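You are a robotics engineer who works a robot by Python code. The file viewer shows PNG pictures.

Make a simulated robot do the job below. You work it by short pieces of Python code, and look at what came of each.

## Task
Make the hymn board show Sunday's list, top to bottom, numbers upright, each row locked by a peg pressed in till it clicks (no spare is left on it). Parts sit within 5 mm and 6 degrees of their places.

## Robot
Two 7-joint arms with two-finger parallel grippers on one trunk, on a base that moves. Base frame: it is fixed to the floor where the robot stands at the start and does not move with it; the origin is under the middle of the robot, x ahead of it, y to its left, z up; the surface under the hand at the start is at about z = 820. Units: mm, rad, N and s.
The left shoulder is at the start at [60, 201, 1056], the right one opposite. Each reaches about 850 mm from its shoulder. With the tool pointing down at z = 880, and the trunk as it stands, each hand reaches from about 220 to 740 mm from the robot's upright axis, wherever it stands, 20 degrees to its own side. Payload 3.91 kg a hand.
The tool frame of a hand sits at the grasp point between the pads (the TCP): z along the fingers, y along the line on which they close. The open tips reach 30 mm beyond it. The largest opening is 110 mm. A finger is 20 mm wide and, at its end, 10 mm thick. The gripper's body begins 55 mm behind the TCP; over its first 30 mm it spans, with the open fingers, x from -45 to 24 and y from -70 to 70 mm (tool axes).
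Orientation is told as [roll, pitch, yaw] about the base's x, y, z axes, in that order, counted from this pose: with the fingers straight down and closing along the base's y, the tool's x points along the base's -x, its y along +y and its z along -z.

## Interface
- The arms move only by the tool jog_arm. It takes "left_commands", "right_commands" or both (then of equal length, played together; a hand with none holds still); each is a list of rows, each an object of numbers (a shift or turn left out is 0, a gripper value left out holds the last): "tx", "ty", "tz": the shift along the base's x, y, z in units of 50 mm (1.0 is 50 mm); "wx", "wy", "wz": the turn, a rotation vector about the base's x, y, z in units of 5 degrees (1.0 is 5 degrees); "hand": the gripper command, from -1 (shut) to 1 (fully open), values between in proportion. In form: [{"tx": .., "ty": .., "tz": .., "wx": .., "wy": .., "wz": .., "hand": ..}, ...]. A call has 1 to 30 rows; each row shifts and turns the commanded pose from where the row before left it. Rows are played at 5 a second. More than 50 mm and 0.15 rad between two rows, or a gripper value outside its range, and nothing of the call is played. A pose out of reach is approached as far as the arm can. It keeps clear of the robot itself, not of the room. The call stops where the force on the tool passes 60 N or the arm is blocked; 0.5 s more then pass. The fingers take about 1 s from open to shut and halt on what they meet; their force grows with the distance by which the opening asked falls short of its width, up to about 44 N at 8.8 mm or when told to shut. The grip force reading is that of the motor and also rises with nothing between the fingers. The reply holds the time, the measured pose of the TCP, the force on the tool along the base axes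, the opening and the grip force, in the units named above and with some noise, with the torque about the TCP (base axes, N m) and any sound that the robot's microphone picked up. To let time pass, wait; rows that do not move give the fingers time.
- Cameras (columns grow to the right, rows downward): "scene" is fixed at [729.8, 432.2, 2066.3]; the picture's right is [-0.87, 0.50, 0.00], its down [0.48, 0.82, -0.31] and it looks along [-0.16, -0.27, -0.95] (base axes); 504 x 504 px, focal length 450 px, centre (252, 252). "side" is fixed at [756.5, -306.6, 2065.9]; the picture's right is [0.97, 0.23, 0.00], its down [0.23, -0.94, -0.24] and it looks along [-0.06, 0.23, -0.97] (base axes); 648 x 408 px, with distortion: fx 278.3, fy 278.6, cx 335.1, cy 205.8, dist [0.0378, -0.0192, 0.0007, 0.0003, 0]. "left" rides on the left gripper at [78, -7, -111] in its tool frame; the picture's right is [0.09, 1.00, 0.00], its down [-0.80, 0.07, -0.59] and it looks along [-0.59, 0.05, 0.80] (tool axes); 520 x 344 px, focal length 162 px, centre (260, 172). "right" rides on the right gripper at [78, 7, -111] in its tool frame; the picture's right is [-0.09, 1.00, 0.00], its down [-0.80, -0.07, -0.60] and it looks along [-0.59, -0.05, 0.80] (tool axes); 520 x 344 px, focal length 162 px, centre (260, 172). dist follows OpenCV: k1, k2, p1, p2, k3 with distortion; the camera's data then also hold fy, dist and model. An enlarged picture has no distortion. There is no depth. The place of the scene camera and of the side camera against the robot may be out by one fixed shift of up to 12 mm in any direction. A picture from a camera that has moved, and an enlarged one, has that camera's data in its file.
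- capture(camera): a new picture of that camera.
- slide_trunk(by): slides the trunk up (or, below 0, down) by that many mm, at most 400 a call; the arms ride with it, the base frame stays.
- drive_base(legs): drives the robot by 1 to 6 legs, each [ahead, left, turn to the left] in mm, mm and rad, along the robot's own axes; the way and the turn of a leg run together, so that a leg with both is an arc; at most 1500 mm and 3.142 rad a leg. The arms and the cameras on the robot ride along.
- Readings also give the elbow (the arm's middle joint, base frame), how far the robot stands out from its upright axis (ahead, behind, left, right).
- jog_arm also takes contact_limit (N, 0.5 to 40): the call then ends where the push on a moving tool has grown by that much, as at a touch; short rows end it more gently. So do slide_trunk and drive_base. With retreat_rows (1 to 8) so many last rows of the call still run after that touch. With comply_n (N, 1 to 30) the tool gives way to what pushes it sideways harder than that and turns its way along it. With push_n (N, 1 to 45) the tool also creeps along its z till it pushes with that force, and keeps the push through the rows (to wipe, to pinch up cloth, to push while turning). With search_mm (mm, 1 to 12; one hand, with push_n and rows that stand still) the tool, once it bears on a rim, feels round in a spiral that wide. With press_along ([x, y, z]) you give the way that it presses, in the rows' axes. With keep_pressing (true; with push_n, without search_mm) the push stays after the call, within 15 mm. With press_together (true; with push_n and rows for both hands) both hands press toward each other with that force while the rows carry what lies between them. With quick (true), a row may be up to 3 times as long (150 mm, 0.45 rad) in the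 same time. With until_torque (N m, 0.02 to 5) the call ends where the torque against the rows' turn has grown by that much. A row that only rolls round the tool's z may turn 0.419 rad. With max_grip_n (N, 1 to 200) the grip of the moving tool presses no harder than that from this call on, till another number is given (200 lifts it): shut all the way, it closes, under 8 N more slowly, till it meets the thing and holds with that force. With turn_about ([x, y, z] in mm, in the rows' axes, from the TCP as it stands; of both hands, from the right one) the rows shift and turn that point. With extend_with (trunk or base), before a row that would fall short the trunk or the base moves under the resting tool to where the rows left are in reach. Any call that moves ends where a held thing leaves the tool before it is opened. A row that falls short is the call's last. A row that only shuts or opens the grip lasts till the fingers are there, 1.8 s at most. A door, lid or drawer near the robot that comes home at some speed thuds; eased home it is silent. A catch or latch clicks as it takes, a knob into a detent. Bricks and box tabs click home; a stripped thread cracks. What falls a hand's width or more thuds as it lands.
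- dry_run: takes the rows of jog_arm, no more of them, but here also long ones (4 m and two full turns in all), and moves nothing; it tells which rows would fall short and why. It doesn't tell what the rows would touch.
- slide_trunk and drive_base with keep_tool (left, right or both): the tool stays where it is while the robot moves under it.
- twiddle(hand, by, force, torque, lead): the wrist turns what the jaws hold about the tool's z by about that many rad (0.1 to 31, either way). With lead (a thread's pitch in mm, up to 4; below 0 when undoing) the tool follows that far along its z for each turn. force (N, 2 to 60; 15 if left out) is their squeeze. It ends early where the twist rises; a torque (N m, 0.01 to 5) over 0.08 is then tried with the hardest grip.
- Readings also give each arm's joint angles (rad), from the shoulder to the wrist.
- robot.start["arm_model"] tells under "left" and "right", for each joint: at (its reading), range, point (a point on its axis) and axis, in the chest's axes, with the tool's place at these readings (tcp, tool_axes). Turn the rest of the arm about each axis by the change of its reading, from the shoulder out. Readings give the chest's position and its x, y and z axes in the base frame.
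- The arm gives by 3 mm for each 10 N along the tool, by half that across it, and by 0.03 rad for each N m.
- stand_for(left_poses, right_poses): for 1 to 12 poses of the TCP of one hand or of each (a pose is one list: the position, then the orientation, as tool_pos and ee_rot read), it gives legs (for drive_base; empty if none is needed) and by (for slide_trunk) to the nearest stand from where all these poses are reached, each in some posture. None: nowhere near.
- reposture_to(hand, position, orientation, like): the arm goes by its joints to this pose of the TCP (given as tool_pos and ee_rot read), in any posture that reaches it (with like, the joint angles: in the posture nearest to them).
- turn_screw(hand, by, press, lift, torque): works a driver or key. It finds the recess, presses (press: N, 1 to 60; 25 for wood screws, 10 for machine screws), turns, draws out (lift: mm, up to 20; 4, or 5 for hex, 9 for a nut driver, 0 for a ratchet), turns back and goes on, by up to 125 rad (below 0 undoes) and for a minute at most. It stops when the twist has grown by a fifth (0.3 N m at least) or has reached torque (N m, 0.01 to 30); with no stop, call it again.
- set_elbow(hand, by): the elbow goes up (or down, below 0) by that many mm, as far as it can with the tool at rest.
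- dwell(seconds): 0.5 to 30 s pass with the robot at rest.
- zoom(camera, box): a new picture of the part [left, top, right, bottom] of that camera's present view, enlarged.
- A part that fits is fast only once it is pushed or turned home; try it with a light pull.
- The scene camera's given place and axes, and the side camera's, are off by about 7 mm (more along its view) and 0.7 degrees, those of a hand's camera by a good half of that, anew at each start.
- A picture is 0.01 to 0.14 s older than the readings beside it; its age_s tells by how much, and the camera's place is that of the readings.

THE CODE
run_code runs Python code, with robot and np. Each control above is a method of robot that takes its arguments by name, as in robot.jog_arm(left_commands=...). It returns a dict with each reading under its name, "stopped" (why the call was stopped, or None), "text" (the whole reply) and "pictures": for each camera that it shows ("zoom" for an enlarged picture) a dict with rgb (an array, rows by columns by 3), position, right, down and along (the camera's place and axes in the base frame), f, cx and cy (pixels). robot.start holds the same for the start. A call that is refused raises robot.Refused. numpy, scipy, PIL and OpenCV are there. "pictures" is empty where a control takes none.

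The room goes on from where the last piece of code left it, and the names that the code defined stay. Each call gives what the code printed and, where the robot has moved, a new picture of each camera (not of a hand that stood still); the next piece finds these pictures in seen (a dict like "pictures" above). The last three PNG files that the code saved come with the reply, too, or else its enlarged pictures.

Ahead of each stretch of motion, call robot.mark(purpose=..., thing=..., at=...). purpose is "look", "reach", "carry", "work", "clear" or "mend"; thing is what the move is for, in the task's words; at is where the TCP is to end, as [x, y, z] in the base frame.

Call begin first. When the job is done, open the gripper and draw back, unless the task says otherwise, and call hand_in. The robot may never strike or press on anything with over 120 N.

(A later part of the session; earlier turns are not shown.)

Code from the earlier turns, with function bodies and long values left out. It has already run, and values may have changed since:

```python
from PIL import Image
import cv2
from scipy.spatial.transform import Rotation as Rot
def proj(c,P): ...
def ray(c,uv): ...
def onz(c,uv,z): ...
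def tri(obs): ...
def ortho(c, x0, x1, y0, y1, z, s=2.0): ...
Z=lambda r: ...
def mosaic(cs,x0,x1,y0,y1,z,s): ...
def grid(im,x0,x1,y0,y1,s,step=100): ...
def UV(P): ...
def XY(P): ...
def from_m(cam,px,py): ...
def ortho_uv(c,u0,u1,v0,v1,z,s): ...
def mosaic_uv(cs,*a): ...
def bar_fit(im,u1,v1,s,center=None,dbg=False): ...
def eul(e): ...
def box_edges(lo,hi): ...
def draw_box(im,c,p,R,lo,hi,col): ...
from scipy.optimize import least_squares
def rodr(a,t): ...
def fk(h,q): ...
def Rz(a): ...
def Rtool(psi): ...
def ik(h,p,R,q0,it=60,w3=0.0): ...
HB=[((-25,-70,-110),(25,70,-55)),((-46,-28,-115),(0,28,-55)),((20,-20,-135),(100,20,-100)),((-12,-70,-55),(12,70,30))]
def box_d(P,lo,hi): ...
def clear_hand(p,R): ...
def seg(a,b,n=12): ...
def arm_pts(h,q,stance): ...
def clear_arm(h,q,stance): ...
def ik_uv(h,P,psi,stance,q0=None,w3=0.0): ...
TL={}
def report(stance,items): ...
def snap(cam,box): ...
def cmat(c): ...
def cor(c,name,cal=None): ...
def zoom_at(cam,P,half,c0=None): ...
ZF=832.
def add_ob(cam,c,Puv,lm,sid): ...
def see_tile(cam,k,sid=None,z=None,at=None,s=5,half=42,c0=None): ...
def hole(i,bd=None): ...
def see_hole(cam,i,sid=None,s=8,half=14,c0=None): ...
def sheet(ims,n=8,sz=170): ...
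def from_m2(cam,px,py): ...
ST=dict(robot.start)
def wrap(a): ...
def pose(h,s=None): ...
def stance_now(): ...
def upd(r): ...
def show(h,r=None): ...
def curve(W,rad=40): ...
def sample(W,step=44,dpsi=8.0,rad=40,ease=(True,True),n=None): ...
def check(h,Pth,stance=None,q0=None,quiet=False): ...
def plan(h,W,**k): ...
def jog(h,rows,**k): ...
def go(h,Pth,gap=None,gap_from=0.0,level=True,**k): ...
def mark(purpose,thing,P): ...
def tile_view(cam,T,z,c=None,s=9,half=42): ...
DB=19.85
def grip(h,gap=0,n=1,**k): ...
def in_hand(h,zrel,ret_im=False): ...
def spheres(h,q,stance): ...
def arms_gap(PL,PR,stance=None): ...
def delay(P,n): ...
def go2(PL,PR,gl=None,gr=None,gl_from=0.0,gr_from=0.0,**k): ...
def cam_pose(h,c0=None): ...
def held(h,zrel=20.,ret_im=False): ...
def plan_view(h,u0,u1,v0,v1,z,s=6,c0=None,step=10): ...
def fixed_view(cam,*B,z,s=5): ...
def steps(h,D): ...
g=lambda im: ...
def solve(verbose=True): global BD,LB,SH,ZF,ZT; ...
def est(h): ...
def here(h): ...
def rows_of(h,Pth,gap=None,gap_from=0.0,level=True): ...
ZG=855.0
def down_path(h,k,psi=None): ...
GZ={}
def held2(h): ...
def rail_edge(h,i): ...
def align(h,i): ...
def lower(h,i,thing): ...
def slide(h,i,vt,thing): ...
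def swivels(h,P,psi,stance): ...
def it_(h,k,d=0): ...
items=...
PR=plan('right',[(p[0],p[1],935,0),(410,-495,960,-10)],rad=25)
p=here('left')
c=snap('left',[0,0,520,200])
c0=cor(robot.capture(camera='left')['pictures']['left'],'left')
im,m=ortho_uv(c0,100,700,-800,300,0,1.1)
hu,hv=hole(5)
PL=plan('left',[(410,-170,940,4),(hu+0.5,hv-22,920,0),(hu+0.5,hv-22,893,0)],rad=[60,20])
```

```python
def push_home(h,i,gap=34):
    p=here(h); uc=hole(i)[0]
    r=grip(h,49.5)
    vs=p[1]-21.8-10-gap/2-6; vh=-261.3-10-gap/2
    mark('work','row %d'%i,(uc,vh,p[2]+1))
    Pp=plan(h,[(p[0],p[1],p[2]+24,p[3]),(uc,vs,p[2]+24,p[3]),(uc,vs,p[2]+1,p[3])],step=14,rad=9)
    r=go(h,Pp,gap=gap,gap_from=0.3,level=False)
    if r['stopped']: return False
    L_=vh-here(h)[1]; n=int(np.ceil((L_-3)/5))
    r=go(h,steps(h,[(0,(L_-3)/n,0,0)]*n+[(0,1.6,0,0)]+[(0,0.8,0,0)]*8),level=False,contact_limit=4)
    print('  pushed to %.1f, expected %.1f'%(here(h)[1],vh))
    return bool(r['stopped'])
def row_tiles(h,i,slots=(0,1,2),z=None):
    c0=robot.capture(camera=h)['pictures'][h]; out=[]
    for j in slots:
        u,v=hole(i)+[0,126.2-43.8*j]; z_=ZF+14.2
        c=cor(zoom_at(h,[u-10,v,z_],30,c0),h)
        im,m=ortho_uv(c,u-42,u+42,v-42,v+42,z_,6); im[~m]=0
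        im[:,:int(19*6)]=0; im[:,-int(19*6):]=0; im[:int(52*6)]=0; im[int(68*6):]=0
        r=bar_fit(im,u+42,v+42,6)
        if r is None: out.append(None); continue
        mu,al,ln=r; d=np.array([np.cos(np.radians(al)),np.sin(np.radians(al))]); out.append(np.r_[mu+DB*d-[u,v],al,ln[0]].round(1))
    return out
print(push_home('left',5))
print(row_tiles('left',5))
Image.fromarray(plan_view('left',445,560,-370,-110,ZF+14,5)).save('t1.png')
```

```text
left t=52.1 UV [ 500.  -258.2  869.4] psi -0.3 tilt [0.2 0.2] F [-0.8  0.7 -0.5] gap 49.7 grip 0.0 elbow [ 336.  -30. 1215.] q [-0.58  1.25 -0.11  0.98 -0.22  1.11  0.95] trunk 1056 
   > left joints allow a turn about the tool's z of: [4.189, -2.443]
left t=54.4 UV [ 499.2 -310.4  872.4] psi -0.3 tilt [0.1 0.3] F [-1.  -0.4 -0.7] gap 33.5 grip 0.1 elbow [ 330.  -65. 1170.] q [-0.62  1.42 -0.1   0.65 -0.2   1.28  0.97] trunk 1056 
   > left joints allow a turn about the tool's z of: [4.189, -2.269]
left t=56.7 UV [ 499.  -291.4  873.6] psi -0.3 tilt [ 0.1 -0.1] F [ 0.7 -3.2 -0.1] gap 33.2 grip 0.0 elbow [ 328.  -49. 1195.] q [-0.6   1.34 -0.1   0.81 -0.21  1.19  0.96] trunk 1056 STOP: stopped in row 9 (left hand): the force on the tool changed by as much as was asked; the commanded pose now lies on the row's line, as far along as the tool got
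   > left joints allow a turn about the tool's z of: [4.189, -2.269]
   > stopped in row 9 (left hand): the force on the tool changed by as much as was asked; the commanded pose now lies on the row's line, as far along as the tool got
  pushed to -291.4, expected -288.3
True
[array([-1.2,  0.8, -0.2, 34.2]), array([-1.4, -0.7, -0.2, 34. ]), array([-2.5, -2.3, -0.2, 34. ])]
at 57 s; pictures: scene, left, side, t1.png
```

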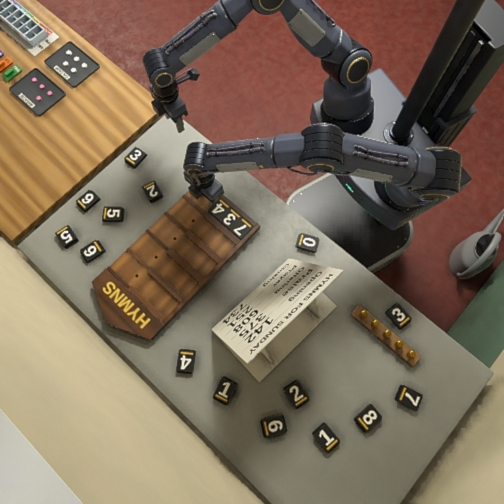

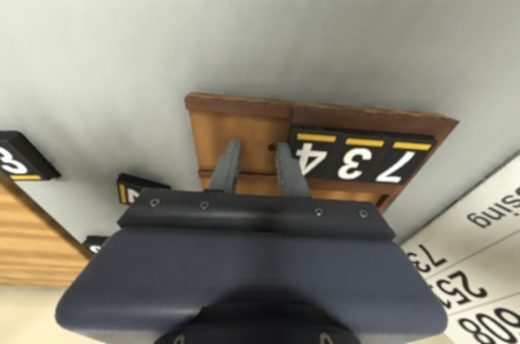

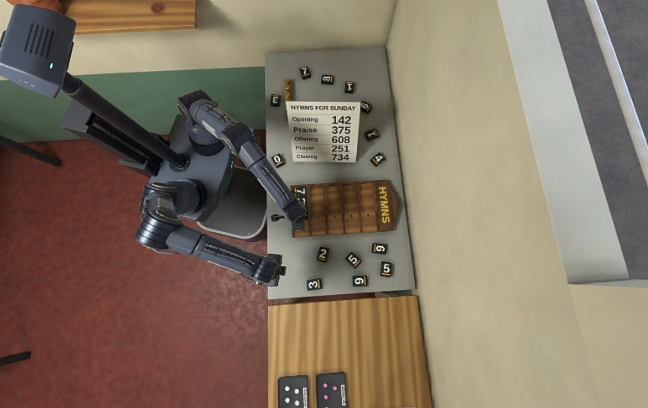

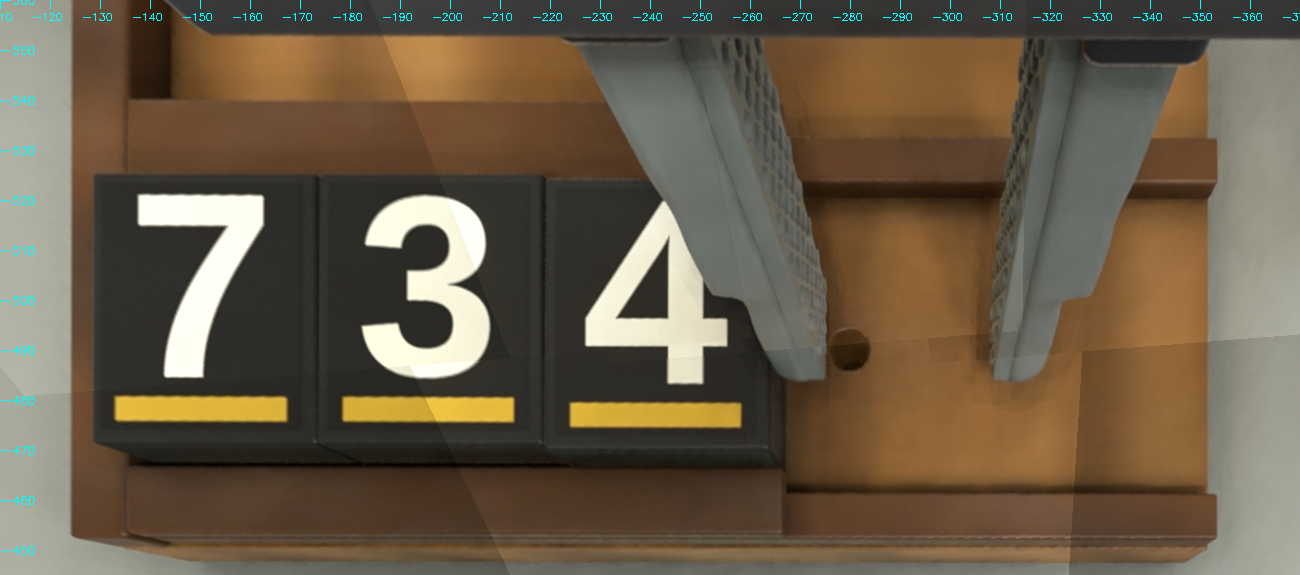

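```python
PEG=[(463.3,265.2),(463.3,305.2),(463.3,345.1),(463.3,385.0),(463.3,425.0)]
p=here('left'); u,v=PEG[0]
PL=plan('left',[(p[0],p[1]-4,935,0),(350,-50,950,-35),(335,160,950,-65),(u-20,v+10,950,-90),(u,v,925,-90)],rad=[25,80,70,20])
check('left',PL);arms_gap(PL,np.array([here('right')]))
mark('reach','peg',(u,v,874))
r=go('left',PL,gap=38,gap_from=0.2)
print(UV(cor(robot.capture(camera='left')['pictures']['left'],'left')['position']),here('left'))
Image.fromarray(plan_view('left',435,490,235,325,862,12,step=5)).save('t1.png')
```

```text
check left rows 19 ikerr 0.0 arm 56 (row 19) hand 62 (row 15) wall 440 q_end [ 0.19  0.29 -0.34  1.95 -0.3   0.77 -1.57]
  arms gap 65 (row 2), end 293
left t=61.5 UV [463.7 265.9 924. ] psi -89.9 tilt [-0.2 -0.2] F [-0.2 -0.3  0.2] gap 37.6 grip 0.0 elbow [ 243.  268. 1352.] q [ 0.2   0.28 -0.32  1.95 -0.31  0.78 -1.56] trunk 1055 
   > left joints allow a turn about the tool's z of: [1.571, -5.76]
[ 457.576  344.965 1036.934] [np.float64(463.48279729389276), np.float64(266.0990049626336), np.float64(924.552696468123), np.float64(-89.80898290349528)]
at 62 s; pictures: scene, left, side, t1.png
```

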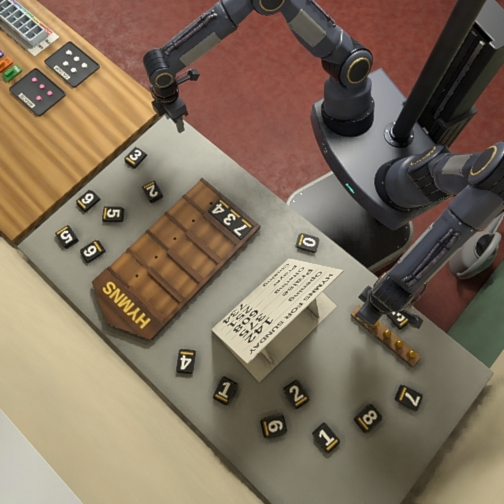

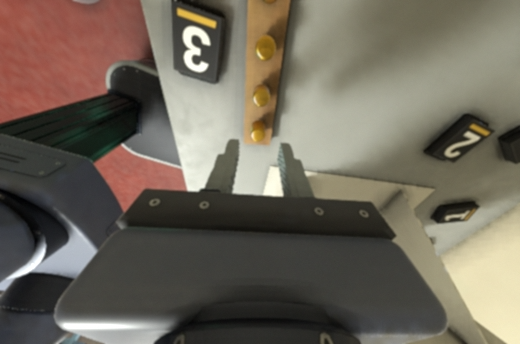

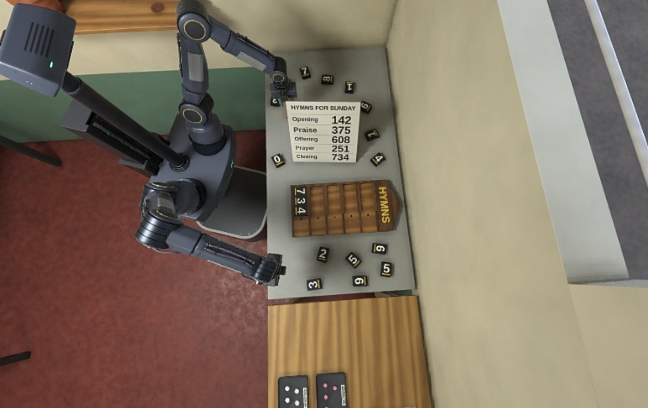

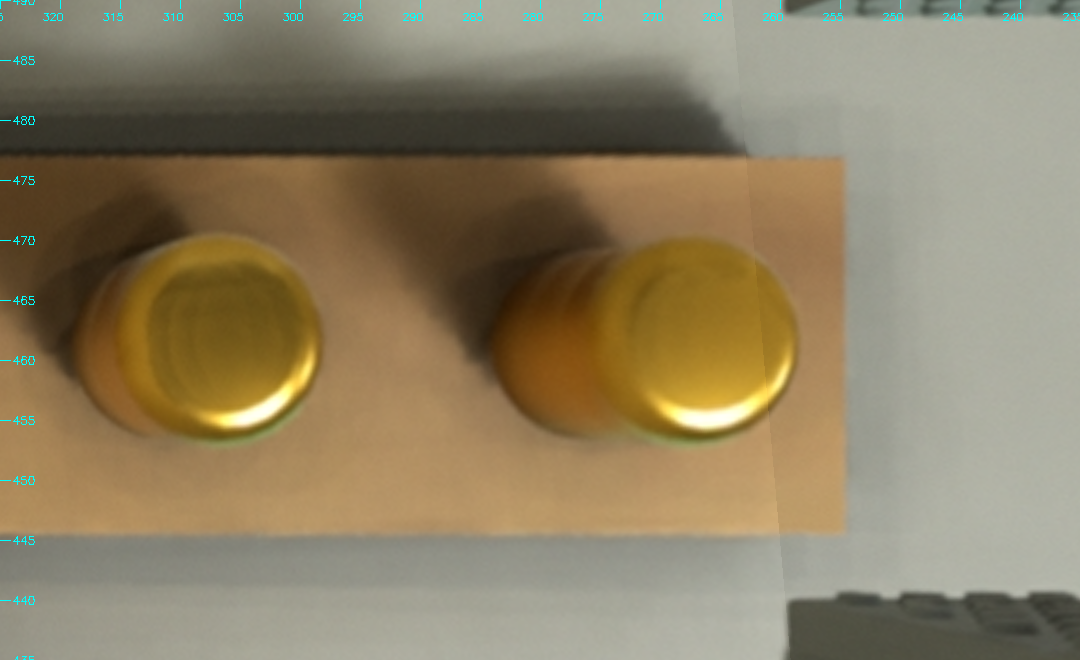

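```python
PEG=[(462.0,265.6+39.9*k) for k in range(5)]
u,v=PEG[0]
r=go('left',plan('left',[(u,v,900,-90),(u,v,873,-90)],step=20,rad=10))
print(here('left'))
r=grip('left'); PG=here('left'); print(PG)
a1=snap('left',[215,115,305,190])['rgb']
mark('carry','peg',(*hole(5),873))
r=go('left',steps('left',[(0,0,2,0),(0,0,3,0)]+[(0,0,5,0)]*4),level=False,contact_limit=15)
a2=snap('left',[215,115,305,190])['rgb']
Image.fromarray(np.hstack([a1,a2])).save('t1.png')
```

```text
left t=63.0 UV [461.2 264.8 874. ] psi -90.0 tilt [0.1 0.2] F [-1.  -0.5  0.3] gap 37.6 grip 0.1 elbow [ 284.  264. 1335.] q [ 0.25  0.41 -0.33  1.99 -0.31  0.6  -1.56] trunk 1055 
   > left joints allow a turn about the tool's z of: [1.745, -5.76]
[np.float64(461.55115150168916), np.float64(264.9680441109763), np.float64(873.2299438049873), np.float64(-89.94425430788496)]
left t=63.7 UV [463.5 264.3 873.7] psi -90.4 tilt [0.1 0.2] F [ 0.1  0.1 -0.1] gap 16.5 grip 44.7 elbow [ 284.  266. 1337.] q [ 0.25  0.41 -0.32  1.98 -0.31  0.6  -1.57] trunk 1055 
   > left joints allow a turn about the tool's z of: [1.745, -5.76]
[np.float64(463.89652292469657), np.float64(264.7306091502437), np.float64(873.5820620082884), np.float64(-90.4181800769383)]
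left t=65.3 UV [463.  266.5 898.4] psi -90.4 tilt [0.1 0.2] F [-0.4  0.2 -0.2] gap 16.5 grip 44.0 elbow [ 262.  266. 1343.] q [ 0.22  0.34 -0.32  1.98 -0.32  0.68 -1.56] trunk 1055 
   > left joints allow a turn about the tool's z of: [1.571, -5.76]
at 65 s; pictures: scene, left, side, t1.png
```

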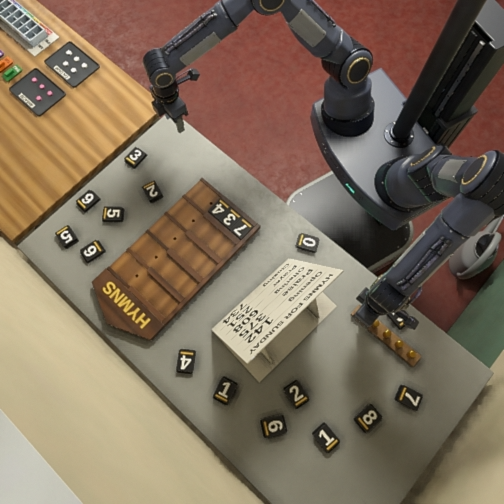

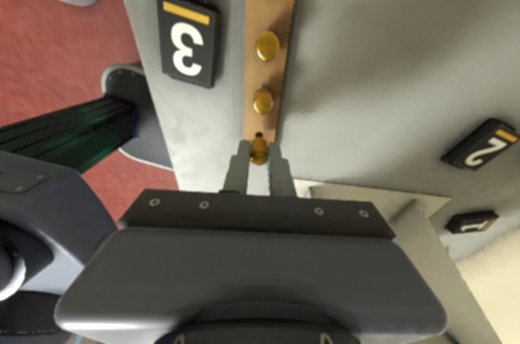

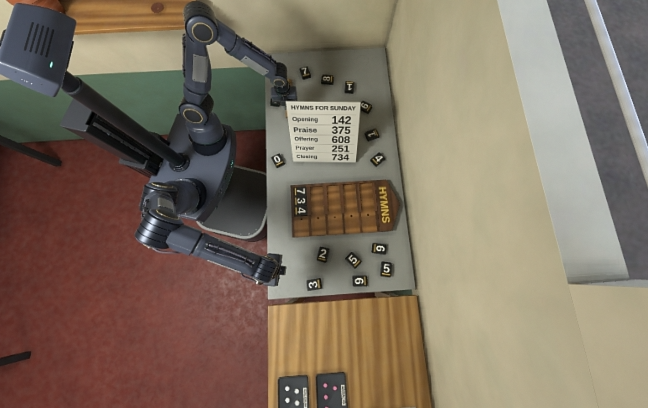

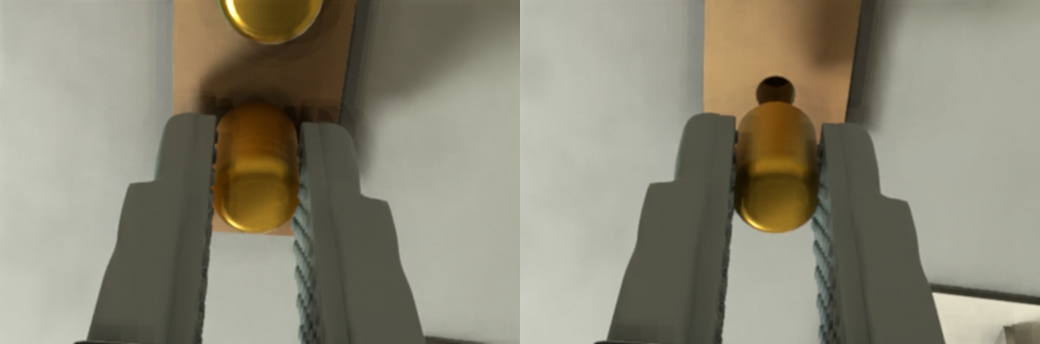

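```python
p=here('left'); hu,hv=hole(5)
PL=plan('left',[(p[0]-5,p[1],945,-90),(335,160,955,-90),(350,-50,955,-90),(hu,hv,945,-90),(hu,hv,912,-90)],rad=[25,70,80,25])
check('left',PL);arms_gap(PL,np.array([here('right')]))
r=go('left',PL)
print(see_hole('left',5)[0],hole(5),cam_pose('left')[:2])
a1=snap('left',[215,100,305,175]); p=est('left')[0]
a2=zoom_at('right',[p[0],p[1],860],25)
Image.fromarray(cv2.resize(np.hstack([a1['rgb'],a2['rgb']]),None,fx=1.5,fy=1.5,interpolation=cv2.INTER_CUBIC)).save('t1.png')
```

```text
check left rows 18 ikerr 0.0 arm 49 (row 0) hand 44 (row 4) wall 415 q_end [-0.53  1.26  0.09  0.84 -0.4   1.27 -0.54]
  arms gap 103 (row 17), end 104
left t=70.1 UV [ 499.7 -277.1  911.6] psi -89.9 tilt [0.1 0.2] F [-0.7  0.2 -0.6] gap 16.5 grip 44.3 elbow [ 348.  -19. 1213.] q [-0.53  1.25  0.1   0.84 -0.41  1.27 -0.53] trunk 1056 
   > left joints allow a turn about the tool's z of: [2.618, -3.84]
[ 500.009 -276.826    9.303    0.071] [ 499.218 -277.513] (array([ 500.222, -278.727,  910.526]), np.float64(-89.89072524364212))
at 70 s; pictures: scene, left, side, t1.png
```

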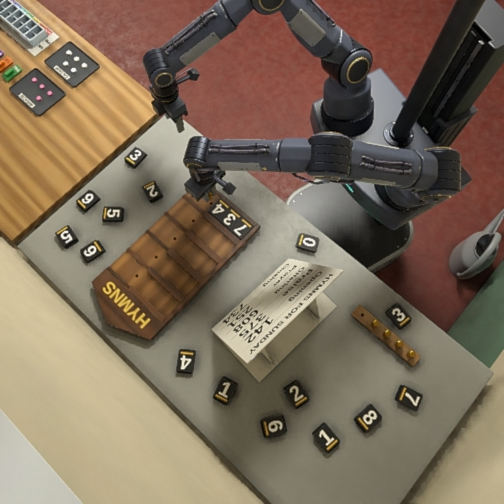

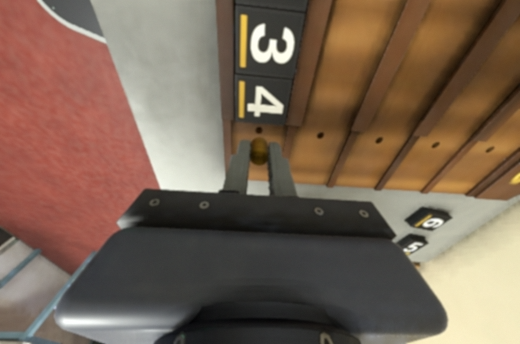

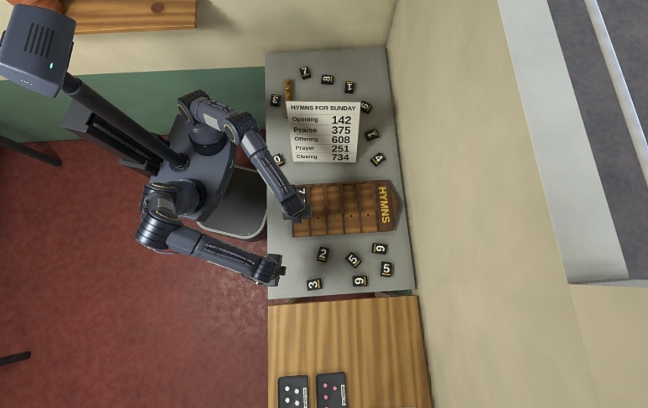

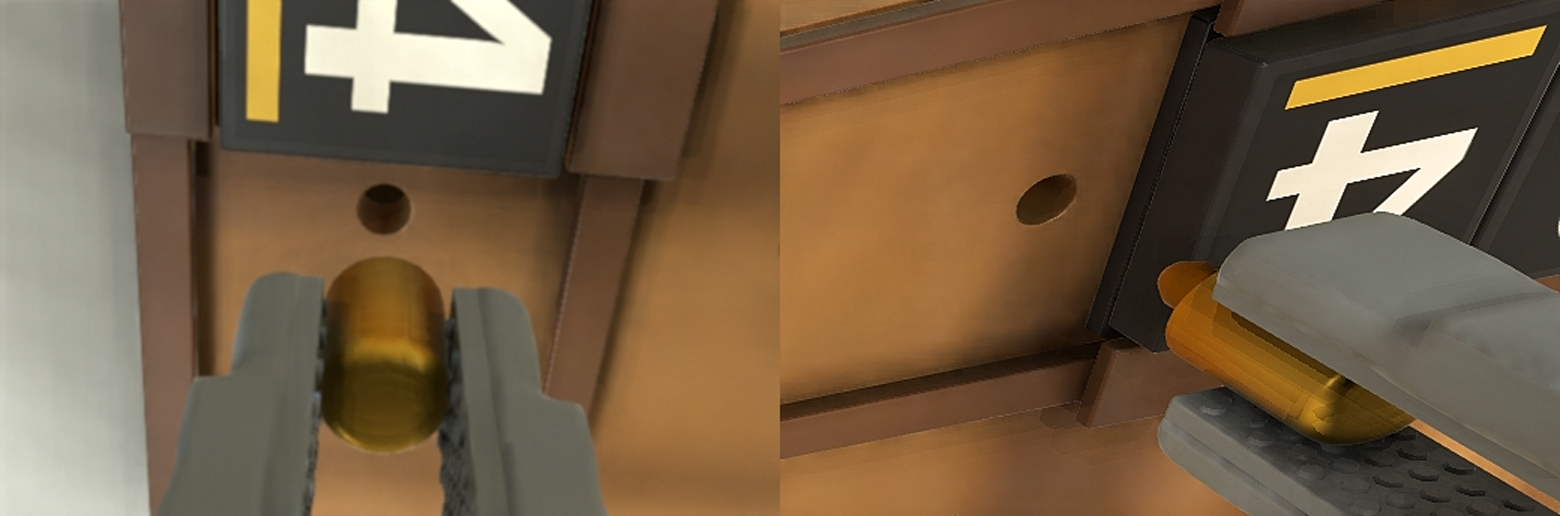

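```python
def peg_in_hand(h,c,top_px,bot_px,zc=24.0):
    """head centre in the tool frame from its outline's two ends in the enlarged picture c"""
    p,psi,R=cam_pose(h,c); cc_=cor(c,h); o=R.T@(UV(cc_['position'])-p)
    d=[R.T@UV(ray(cc_,px)) for px in (top_px,bot_px)]
    # outline rays touch the rounded lower and upper rim: centres (x+6.1, zc+10), (x-6.1, zc-10), radius 2.5
    xs=[]
    for dd,sg in zip(d,(1,-1)):
        t=dd[0]/dd[2]; zr=zc+sg*10; xs.append(o[0]+t*(zr-o[2])-sg*(6.1+2.5*np.hypot(1,t)))
    dm=d[0]+d[1]; y=o[1]+dm[1]/dm[2]*(zc-o[2])
    return np.array([np.mean(xs),y]),xs
print(peg_in_hand('left',a1,(256.5,170.7),(256.5,302)))
def refine_shot(h,holes=(1,2,3,4,5)):
    c0=robot.capture(camera=h)['pictures'][h]; p,psi,R=cam_pose(h,c0); cp=UV(cor(c0,h)['position'])
    rays=[];Ps=[]
    for i in holes:
        res,_=see_hole(h,i,c0=c0)
        if res is not None and res[3]<0.2 and abs(res[2]-9.3)<0.6:
            d=np.r_[res[:2],ZF]-cp; rays.append(d/np.linalg.norm(d)); Ps.append(np.r_[hole(i),ZF])
    if not rays: return est(h)
    rays=np.array(rays);Ps=np.array(Ps); p1,_,R1=pose(h); w1=Rot.from_matrix(R1@R.T).as_rotvec()
    def f(x):
        Rr=Rot.from_rotvec(x[3:]); c_=p+x[:3]+Rr.apply(cp-p); d=Ps-c_; d/=np.linalg.norm(d,axis=1)[:,None]
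        return np.r_[((d-Rr.apply(rays))/0.0006).ravel(),x[:3]/0.7,x[3:]/0.002,(x[:3]-(p1-p))/0.7,(x[3:]-w1)/0.002]
    x=least_squares(f,np.zeros(6)).x; R2=Rot.from_rotvec(x[3:]).as_matrix()@R
    print('  %d holes, shift %s'%(len(Ps),x[:3].round(2)))
    return p+x[:3],psi+np.degrees(x[5]),R2
p,psi,R=refine_shot('left'); off,_=peg_in_hand('left',a1,(256.5,170.7),(256.5,302))
tip=p+R@np.r_[off,48]; print(p,psi,np.degrees(R[:2,2]),'pin',tip,'hole',hole(5))
```

```text
(array([1.762, 0.08 ]), [np.float64(2.6404824504168793), np.float64(0.8842093962097373)])
  5 holes, shift [-0.87 -0.27  0.8 ]
[ 499.351 -278.997  911.323] -89.80445685599413 [-0.035  0.175] pin [ 499.396 -277.088  863.328] hole [ 499.218 -277.513]
at 70 s; pictures: 447_zoom.png, 448_zoom.png, 449_zoom.png
```

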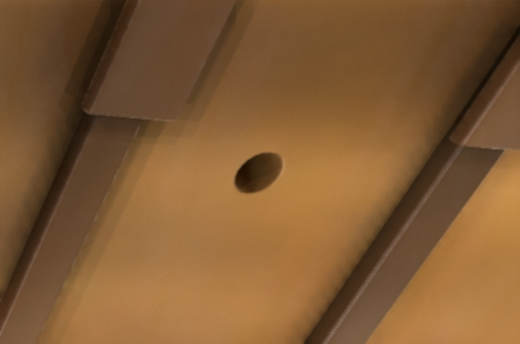

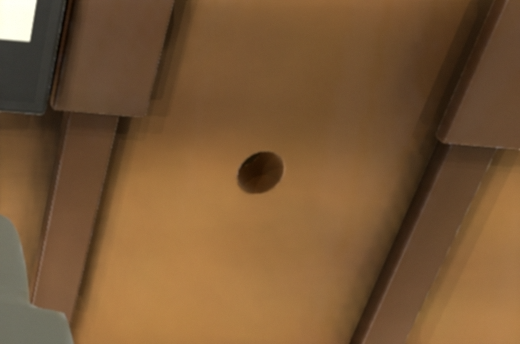

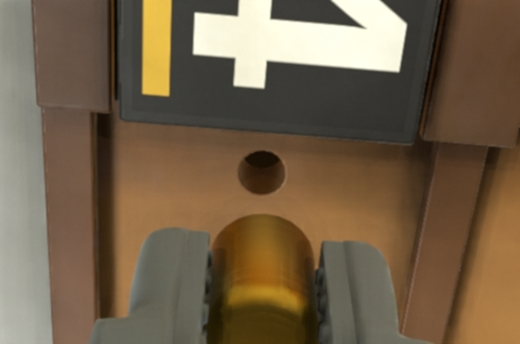

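```python
mark('work','peg',(*hole(5),872.5))
D=[(-0.1,-0.1,-5,0),(0,0,-5,0),(0,0,-5,0),(0,0,-4,0),(0,0,-3,0)]+[(0,0,-1.5,0)]*12
r=go('left',steps('left',D),level=False,contact_limit=5)
print(here('left'),ST['left_wrist_torque'])
p=est('left')[0]
a1=snap('left',[215,100,305,175]); a2=zoom_at('right',[p[0],p[1],845],25)
Image.fromarray(cv2.resize(np.hstack([a1['rgb'],a2['rgb']]),None,fx=1.5,fy=1.5,interpolation=cv2.INTER_CUBIC)).save('t1.png')
```

```text
left t=72.9 UV [ 497.8 -278.1  882.6] psi -89.9 tilt [0.1 0.2] F [ 0.5 -0.1  0.1] gap 16.5 grip 44.1 elbow [ 353.  -22. 1197.] q [-0.52  1.29  0.09  0.87 -0.42  1.21 -0.52] trunk 1056 STOP: stopped in row 12 (left hand): the force on the tool changed by as much as was asked; the commanded pose now lies on the row's line, as far along as the tool got
   > left joints allow a turn about the tool's z of: [2.618, -3.84]
   > stopped in row 12 (left hand): the force on the tool changed by as much as was asked; the commanded pose now lies on the row's line, as far along as the tool got
[np.float64(498.03107147270055), np.float64(-278.31733048458864), np.float64(882.7716758753511), np.float64(-89.94641821493994)] [-0.01, 0.06, -0.02]
at 73 s; pictures: scene, left, side, t1.png
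```

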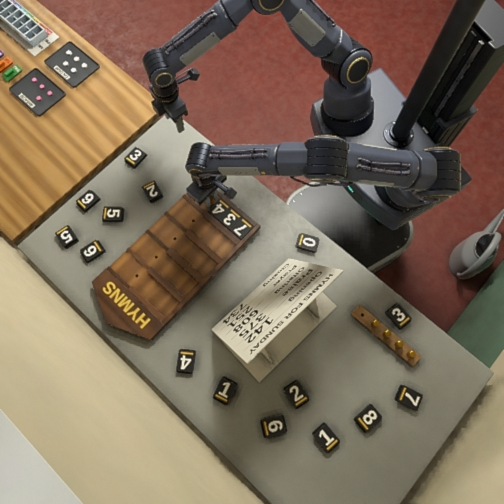

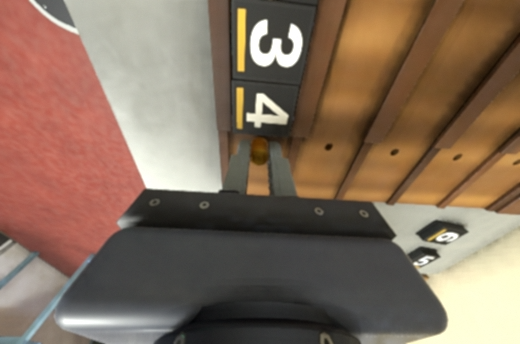

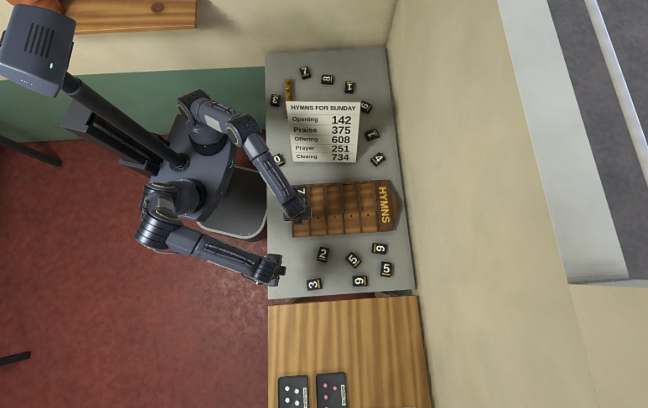

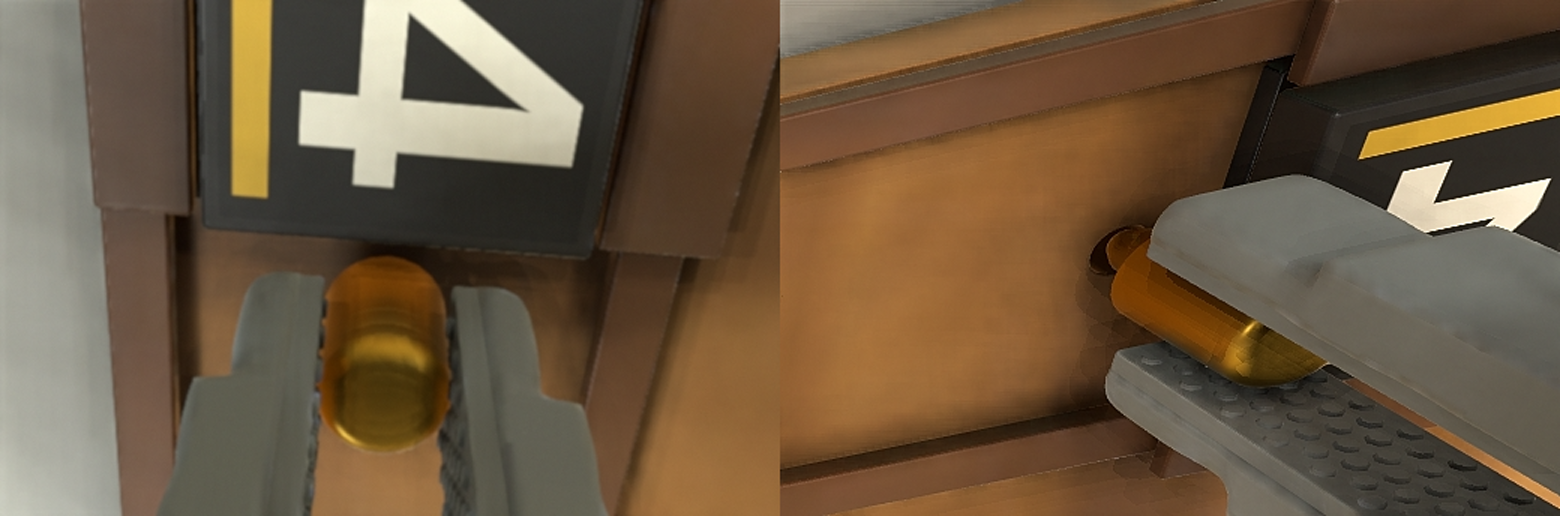

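```python
hu,hv=hole(5)
cR=cor(zoom_at('right',[hu,hv,ZF],10),'right')
im,m=ortho_uv(cR,hu-14,hu+14,hv-14,hv+14,ZF,26); im=g(im)
cv2.circle(im,(14*26,14*26),int(4.65*26),(0,255,0),1)
Image.fromarray(im).save('t1.png'); print(UV(cR['position']))
print(see_hole('right',4)[0],hole(4))
p,psi,R=refine_shot('left',(1,2,3,4)); print(p,p+R@np.r_[off,46],hole(5))
```

```text
[ 334.275 -474.596 1069.62 ]
[ 574.618 -277.52     9.301    0.073] [ 575.148 -277.704]
  3 holes, shift [0.04 0.44 0.16]
[ 498.263 -278.146  883.1  ] [ 498.299 -276.158  837.109] [ 499.218 -277.513]
at 73 s; pictures: t1.png
```

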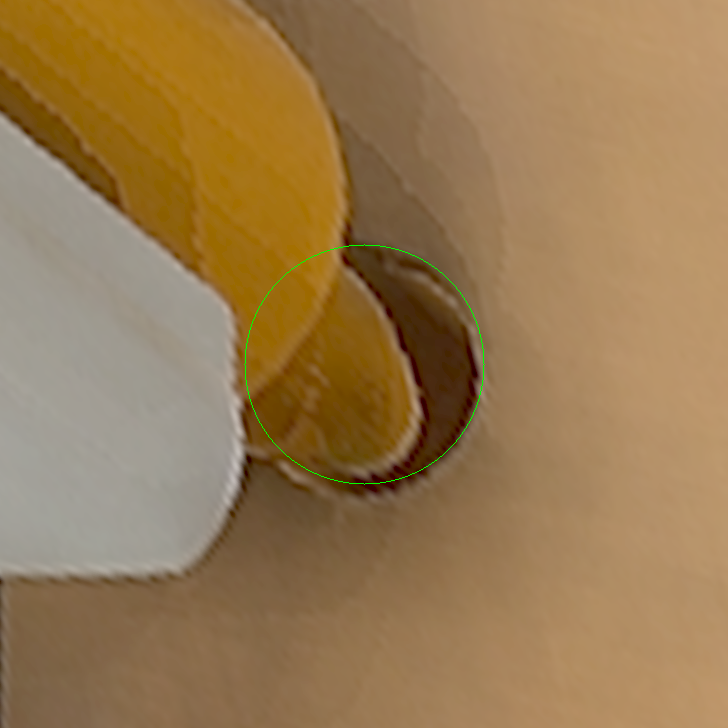

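```python
D=[(0.9,-1.2,-0.5,0)]+[(0,0,-1.5,0)]*5+[(0,0,-1.0,0)]*9
r=go('left',steps('left',D),level=False,contact_limit=12)
print(here('left'),ST['left_wrist_torque']); print([l for l in r['text'].split('\n') if 'sound' in l.lower() or 'click' in l.lower()], [k for k in r if 'sound' in k or 'hear' in k])
p=est('left')[0]
a1=snap('left',[215,100,305,175]); a2=zoom_at('right',[p[0],p[1],845],25)
Image.fromarray(cv2.resize(np.hstack([a1['rgb'],a2['rgb']]),None,fx=1.5,fy=1.5,interpolation=cv2.INTER_CUBIC)).save('t1.png')
```

```text
left t=76.6 UV [ 499.4 -279.3  873.2] psi -89.9 tilt [-0.1  0.5] F [ 0.2  1.5 -0.8] gap 16.5 grip 44.2 elbow [ 352.  -29. 1192.] q [-0.52  1.31  0.09  0.86 -0.42  1.2  -0.52] trunk 1056 STOP: stopped in row 15 (left hand): the force on the tool changed by as much as was asked; the commanded pose now lies on the row's line, as far along as the tool got
   > left joints allow a turn about the tool's z of: [2.618, -3.84]
   > heard: snap
   > stopped in row 15 (left hand): the force on the tool changed by as much as was asked; the commanded pose now lies on the row's line, as far along as the tool got
[np.float64(499.84829635760184), np.float64(-279.1179831798927), np.float64(873.2622623141367), np.float64(-89.89808916342196)] [0.1, 0.06, 0.03]
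[] ['heard']
at 77 s; pictures: scene, left, side, t1.png
```

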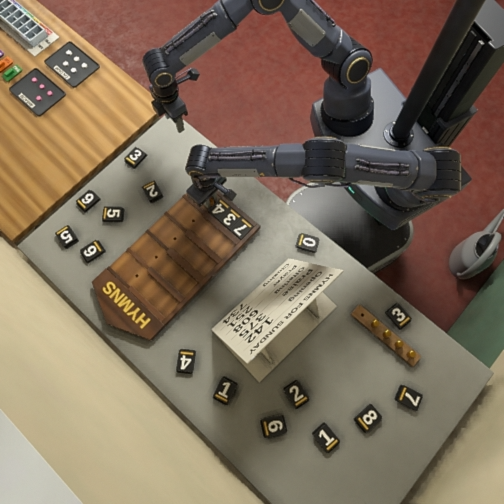

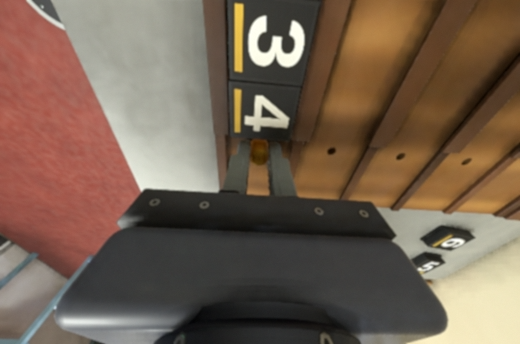

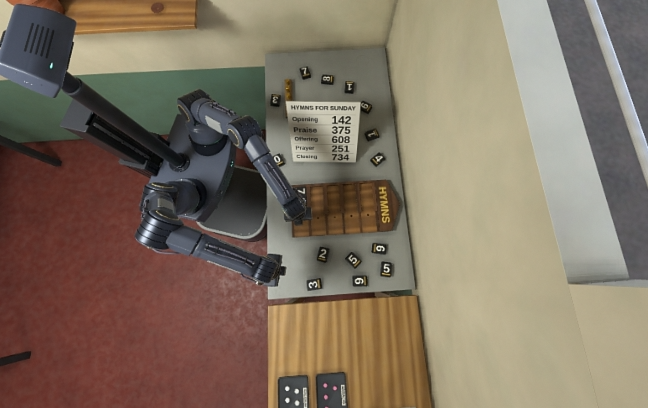

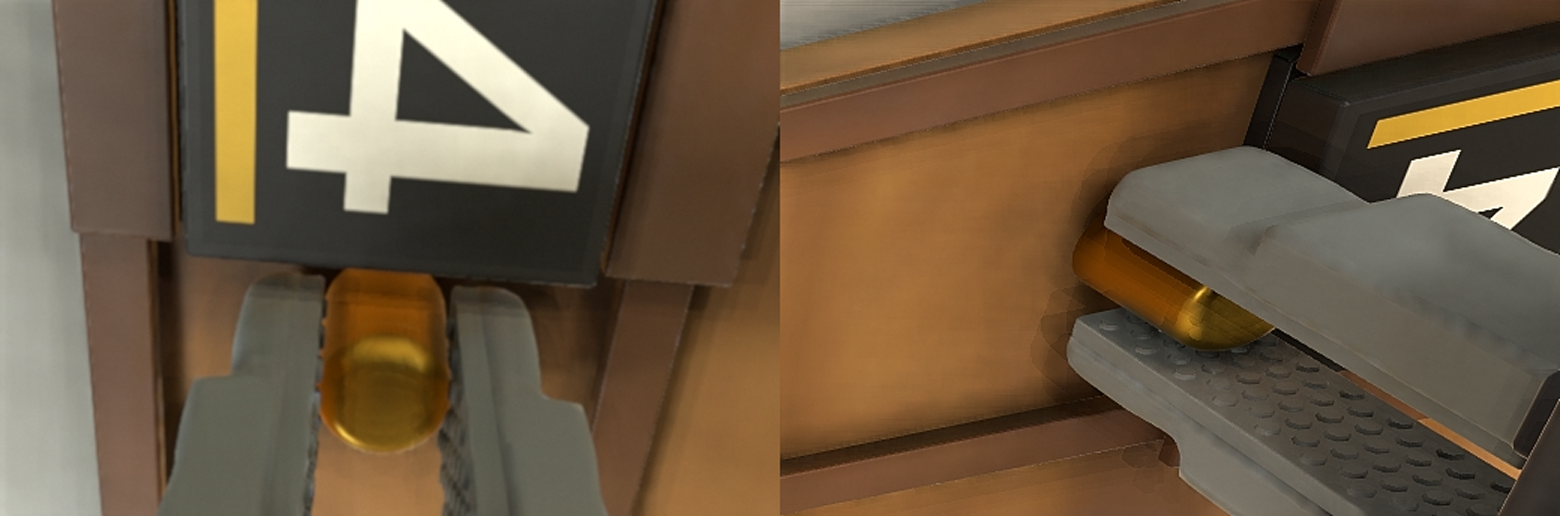

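```python
def pull_test(h,dz=1.0):
    z0=here(h)[2]
    r=go(h,steps(h,[(0,0,dz,0),(0,0,0,0),(0,0,0,0),(0,0,0,0)]),level=False)
    F=UV(np.array(r[h+'_mean force'],float)); print('  pull: mean force',F.round(1),'rose %.1f'%(here(h)[2]-z0),r.get('heard'))
    return F[2]
f=pull_test('left')
```

```text
left t=77.4 UV [ 499.4 -279.3  873.2] psi -89.9 tilt [-0.1  0.4] F [ 1.1  1.3 -2.4] gap 16.5 grip 43.8 elbow [ 352.  -25. 1193.] q [-0.52  1.31  0.09  0.86 -0.42  1.2  -0.52] trunk 1056 
   > left joints allow a turn about the tool's z of: [2.618, -3.84]
  pull: mean force [ 0.2  1.5 -2.9] rose -0.0 None
at 77 s; pictures: scene, side
```

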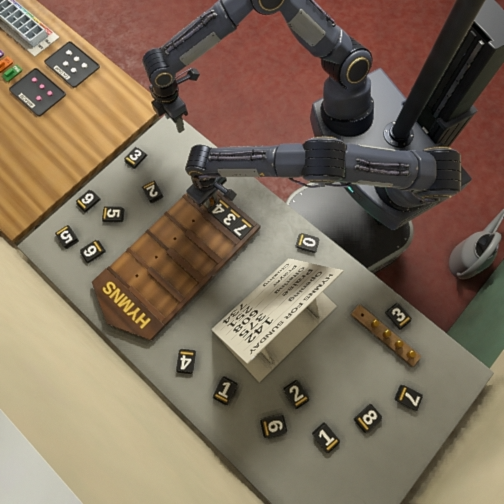

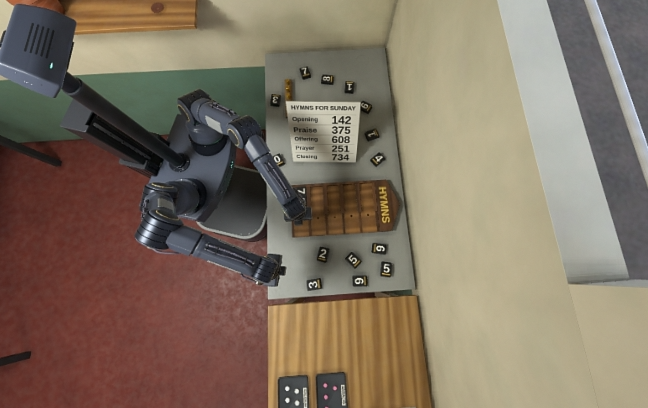

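```python
mark('clear','peg',(*hole(5),930))
r=grip('left',27)
p=here('left'); u,v,a=TL['0']; print(TL['0'])
for psi in (a-180,a):
    PL=plan('left',[(p[0],p[1],935,p[3]),(u-25,v-25,940,psi),(u-6,v-3,900,psi),(u,v,880,psi),(u,v,855,psi)],rad=[20,30,10,10],step=20)
    o,_=check('left',PL); print(o[-6:,2].round())
```

```text
left t=78.4 UV [ 500.3 -279.7  874.7] psi -89.9 tilt [0.3 0.1] F [ 0.6 -0.4  0. ] gap 27.5 grip 0.0 elbow [ 352.  -27. 1197.] q [-0.52  1.3   0.09  0.87 -0.42  1.19 -0.52] trunk 1056 
   > left joints allow a turn about the tool's z of: [2.618, -3.84]
[398.752  16.337 114.901]
  check left rows 24 ikerr 0.0 arm 56 (row 24) hand 7 (row 23) wall 415 q_end [-0.32  0.65 -0.16  2.11 -0.52  0.51 -0.16]
[34. 20. 10.  7.  7.  7.]
  check left rows 34 ikerr 0.0 arm 56 (row 34) hand 7 (row 33) wall 415 q_end [-0.77  0.79 -0.72  2.11  0.33  0.48  2.22]
[34. 20. 10.  7.  7.  7.]
at 78 s; pictures: scene, left, side
```

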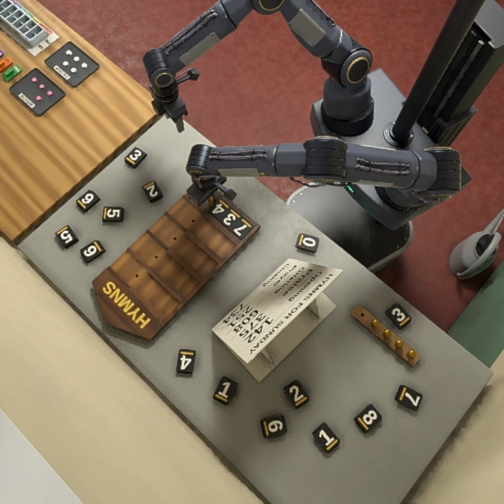

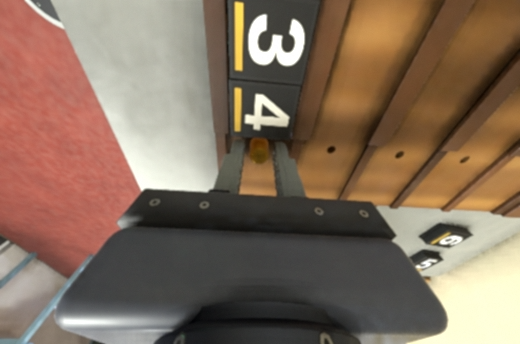

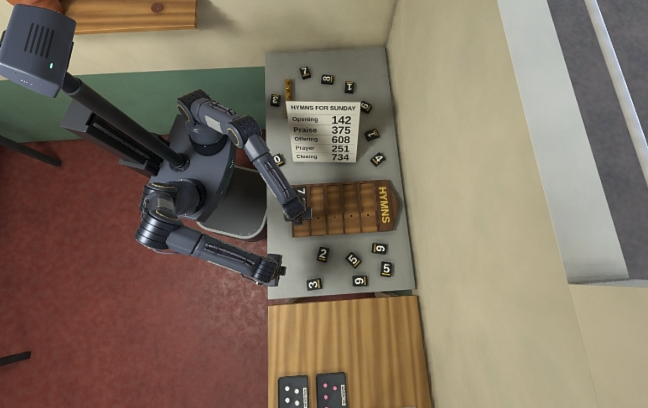

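```python
HB[3]=((-12,-52,-55),(12,52,30))
psi=a-180
o,_=check('left',plan('left',[(p[0],p[1],935,p[3]),(u-25,v-25,940,psi),(u-6,v-3,900,psi),(u,v,880,psi),(u,v,855,psi)],rad=[20,30,10,10],step=20)); print(o[-8:,2].round())
PL=plan('left',[(p[0],p[1],935,p[3]),(u-18,v-25,940,psi),(u-6,v-3,905,psi)],rad=[20,30],step=38)
check('left',PL)
mark('reach','number 0',(u,v,855))
r=go('left',PL,gap=62,gap_from=0.25)
print(see_tile('left','0')[0],TL['0'])
```

```text
check left rows 24 ikerr 0.0 arm 56 (row 24) hand 15 (row 24) wall 415 q_end [-0.32  0.65 -0.16  2.11 -0.52  0.51 -0.16]
[68. 62. 52. 37. 26. 20. 17. 15.]
  check left rows 12 ikerr 0.0 arm 80 (row 12) hand 30 (row 12) wall 415 q_end [-0.35  0.51 -0.11  2.11 -0.47  0.67 -0.19]
left t=81.8 UV [393.6  13.2 904.3] psi -64.9 tilt [-0.1  0.2] F [-0.6  0.1 -0.9] gap 62.5 grip 0.0 elbow [ 278.  175. 1351.] q [-0.36  0.51 -0.11  2.11 -0.47  0.68 -0.18] trunk 1056 
   > left joints allow a turn about the tool's z of: [3.316, -4.538]
[399.5    17.047 114.841  33.535   4.92 ] [398.752  16.337 114.901]
at 82 s; pictures: scene, left, side, 490_zoom.png
```

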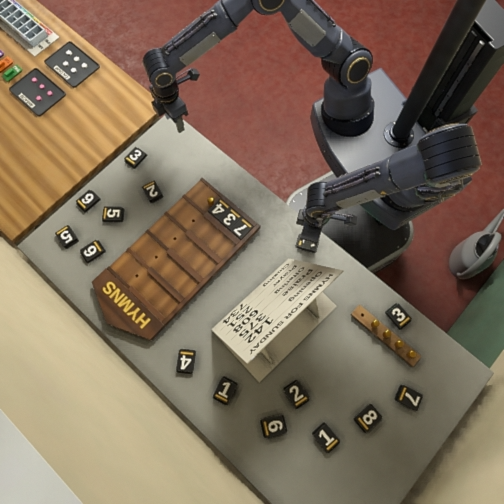

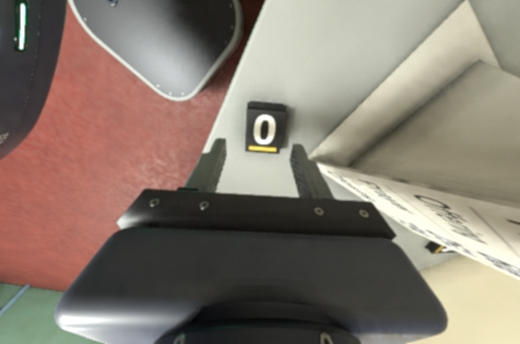

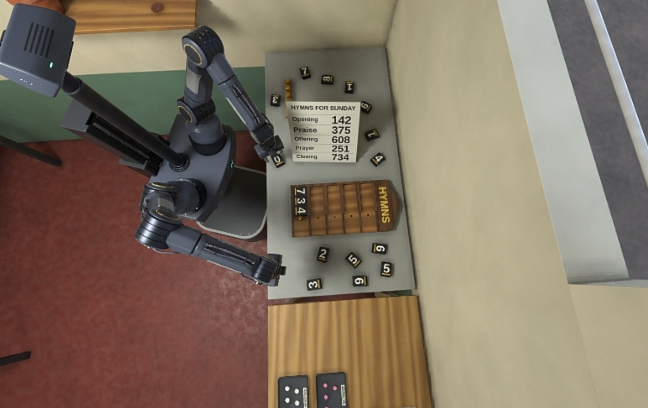

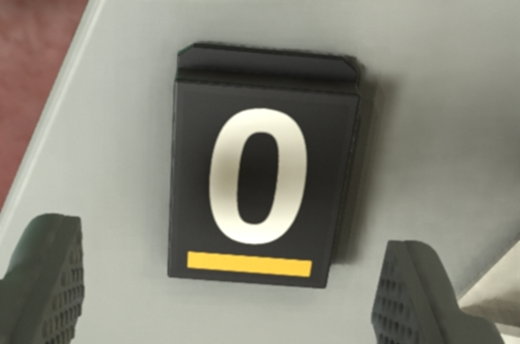

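```python
u,v,a=TL['0']
r=go('left',plan('left',[(u,v,885,a-180),(u,v,ZG,a-180)],step=20,rad=10),contact_limit=4)
if not r['stopped']:
    r=grip('left'); GZ['left']=est('left')[0][2]; print(GZ,held2('left'))
    mark('carry','number 0',(u,v,940))
    r=upd(robot.slide_trunk(by=85)); show('left');show('right',r); print(stance_now(),ST['trunk travel left (down, up)'],ST['stands out'])
```

```text
left t=84.2 UV [396.9  17.7 854.6] psi -65.5 tilt [ 0.2 -0.2] F [-0.2 -0.   1.2] gap 62.5 grip 0.1 elbow [ 309.  144. 1335.] q [-0.33  0.64 -0.16  2.12 -0.52  0.51 -0.16] trunk 1056 
   > left joints allow a turn about the tool's z of: [3.316, -4.712]
left t=85.5 UV [398.4  16.9 855. ] psi -65.5 tilt [ 0.1 -0.1] F [-0.4  1.   1. ] gap 43.5 grip 43.4 elbow [ 310.  144. 1328.] q [-0.33  0.64 -0.16  2.12 -0.52  0.51 -0.16] trunk 1056 
   > left joints allow a turn about the tool's z of: [3.316, -4.712]
{'left': np.float64(854.993874410349), 'right': np.float64(855.3007833026286)} [398.335  15.984 835.371 114.679  33.597]
left t=87.2 UV [398.6  16.1 939.1] psi -65.3 tilt [-0.1  0. ] F [ 0.2 -1.   0. ] gap 43.5 grip 43.6 elbow [ 310.  148. 1417.] q [-0.33  0.64 -0.15  2.12 -0.53  0.52 -0.16] trunk 1138 
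right t=87.2 UV [ 409.6 -496.2 1045.4] psi -9.5 tilt [ 0.  -0.1] F [-0.8 -0.3  1.3] gap 49.8 grip 0.0 elbow [ 157. -367. 1388.] q [ 0.06  0.64 -0.24  1.33 -0.22  1.11 -0.3 ] trunk 1138 
(np.float64(2.420427979693671), np.float64(-0.9703238609433518), np.float64(-17.50391527559081), np.float64(1137.7)) [-585.0, 5.0] [587.0, 287.0, 294.0, 409.0]
at 87 s; pictures: scene, right, left, side, 498_zoom.png
```

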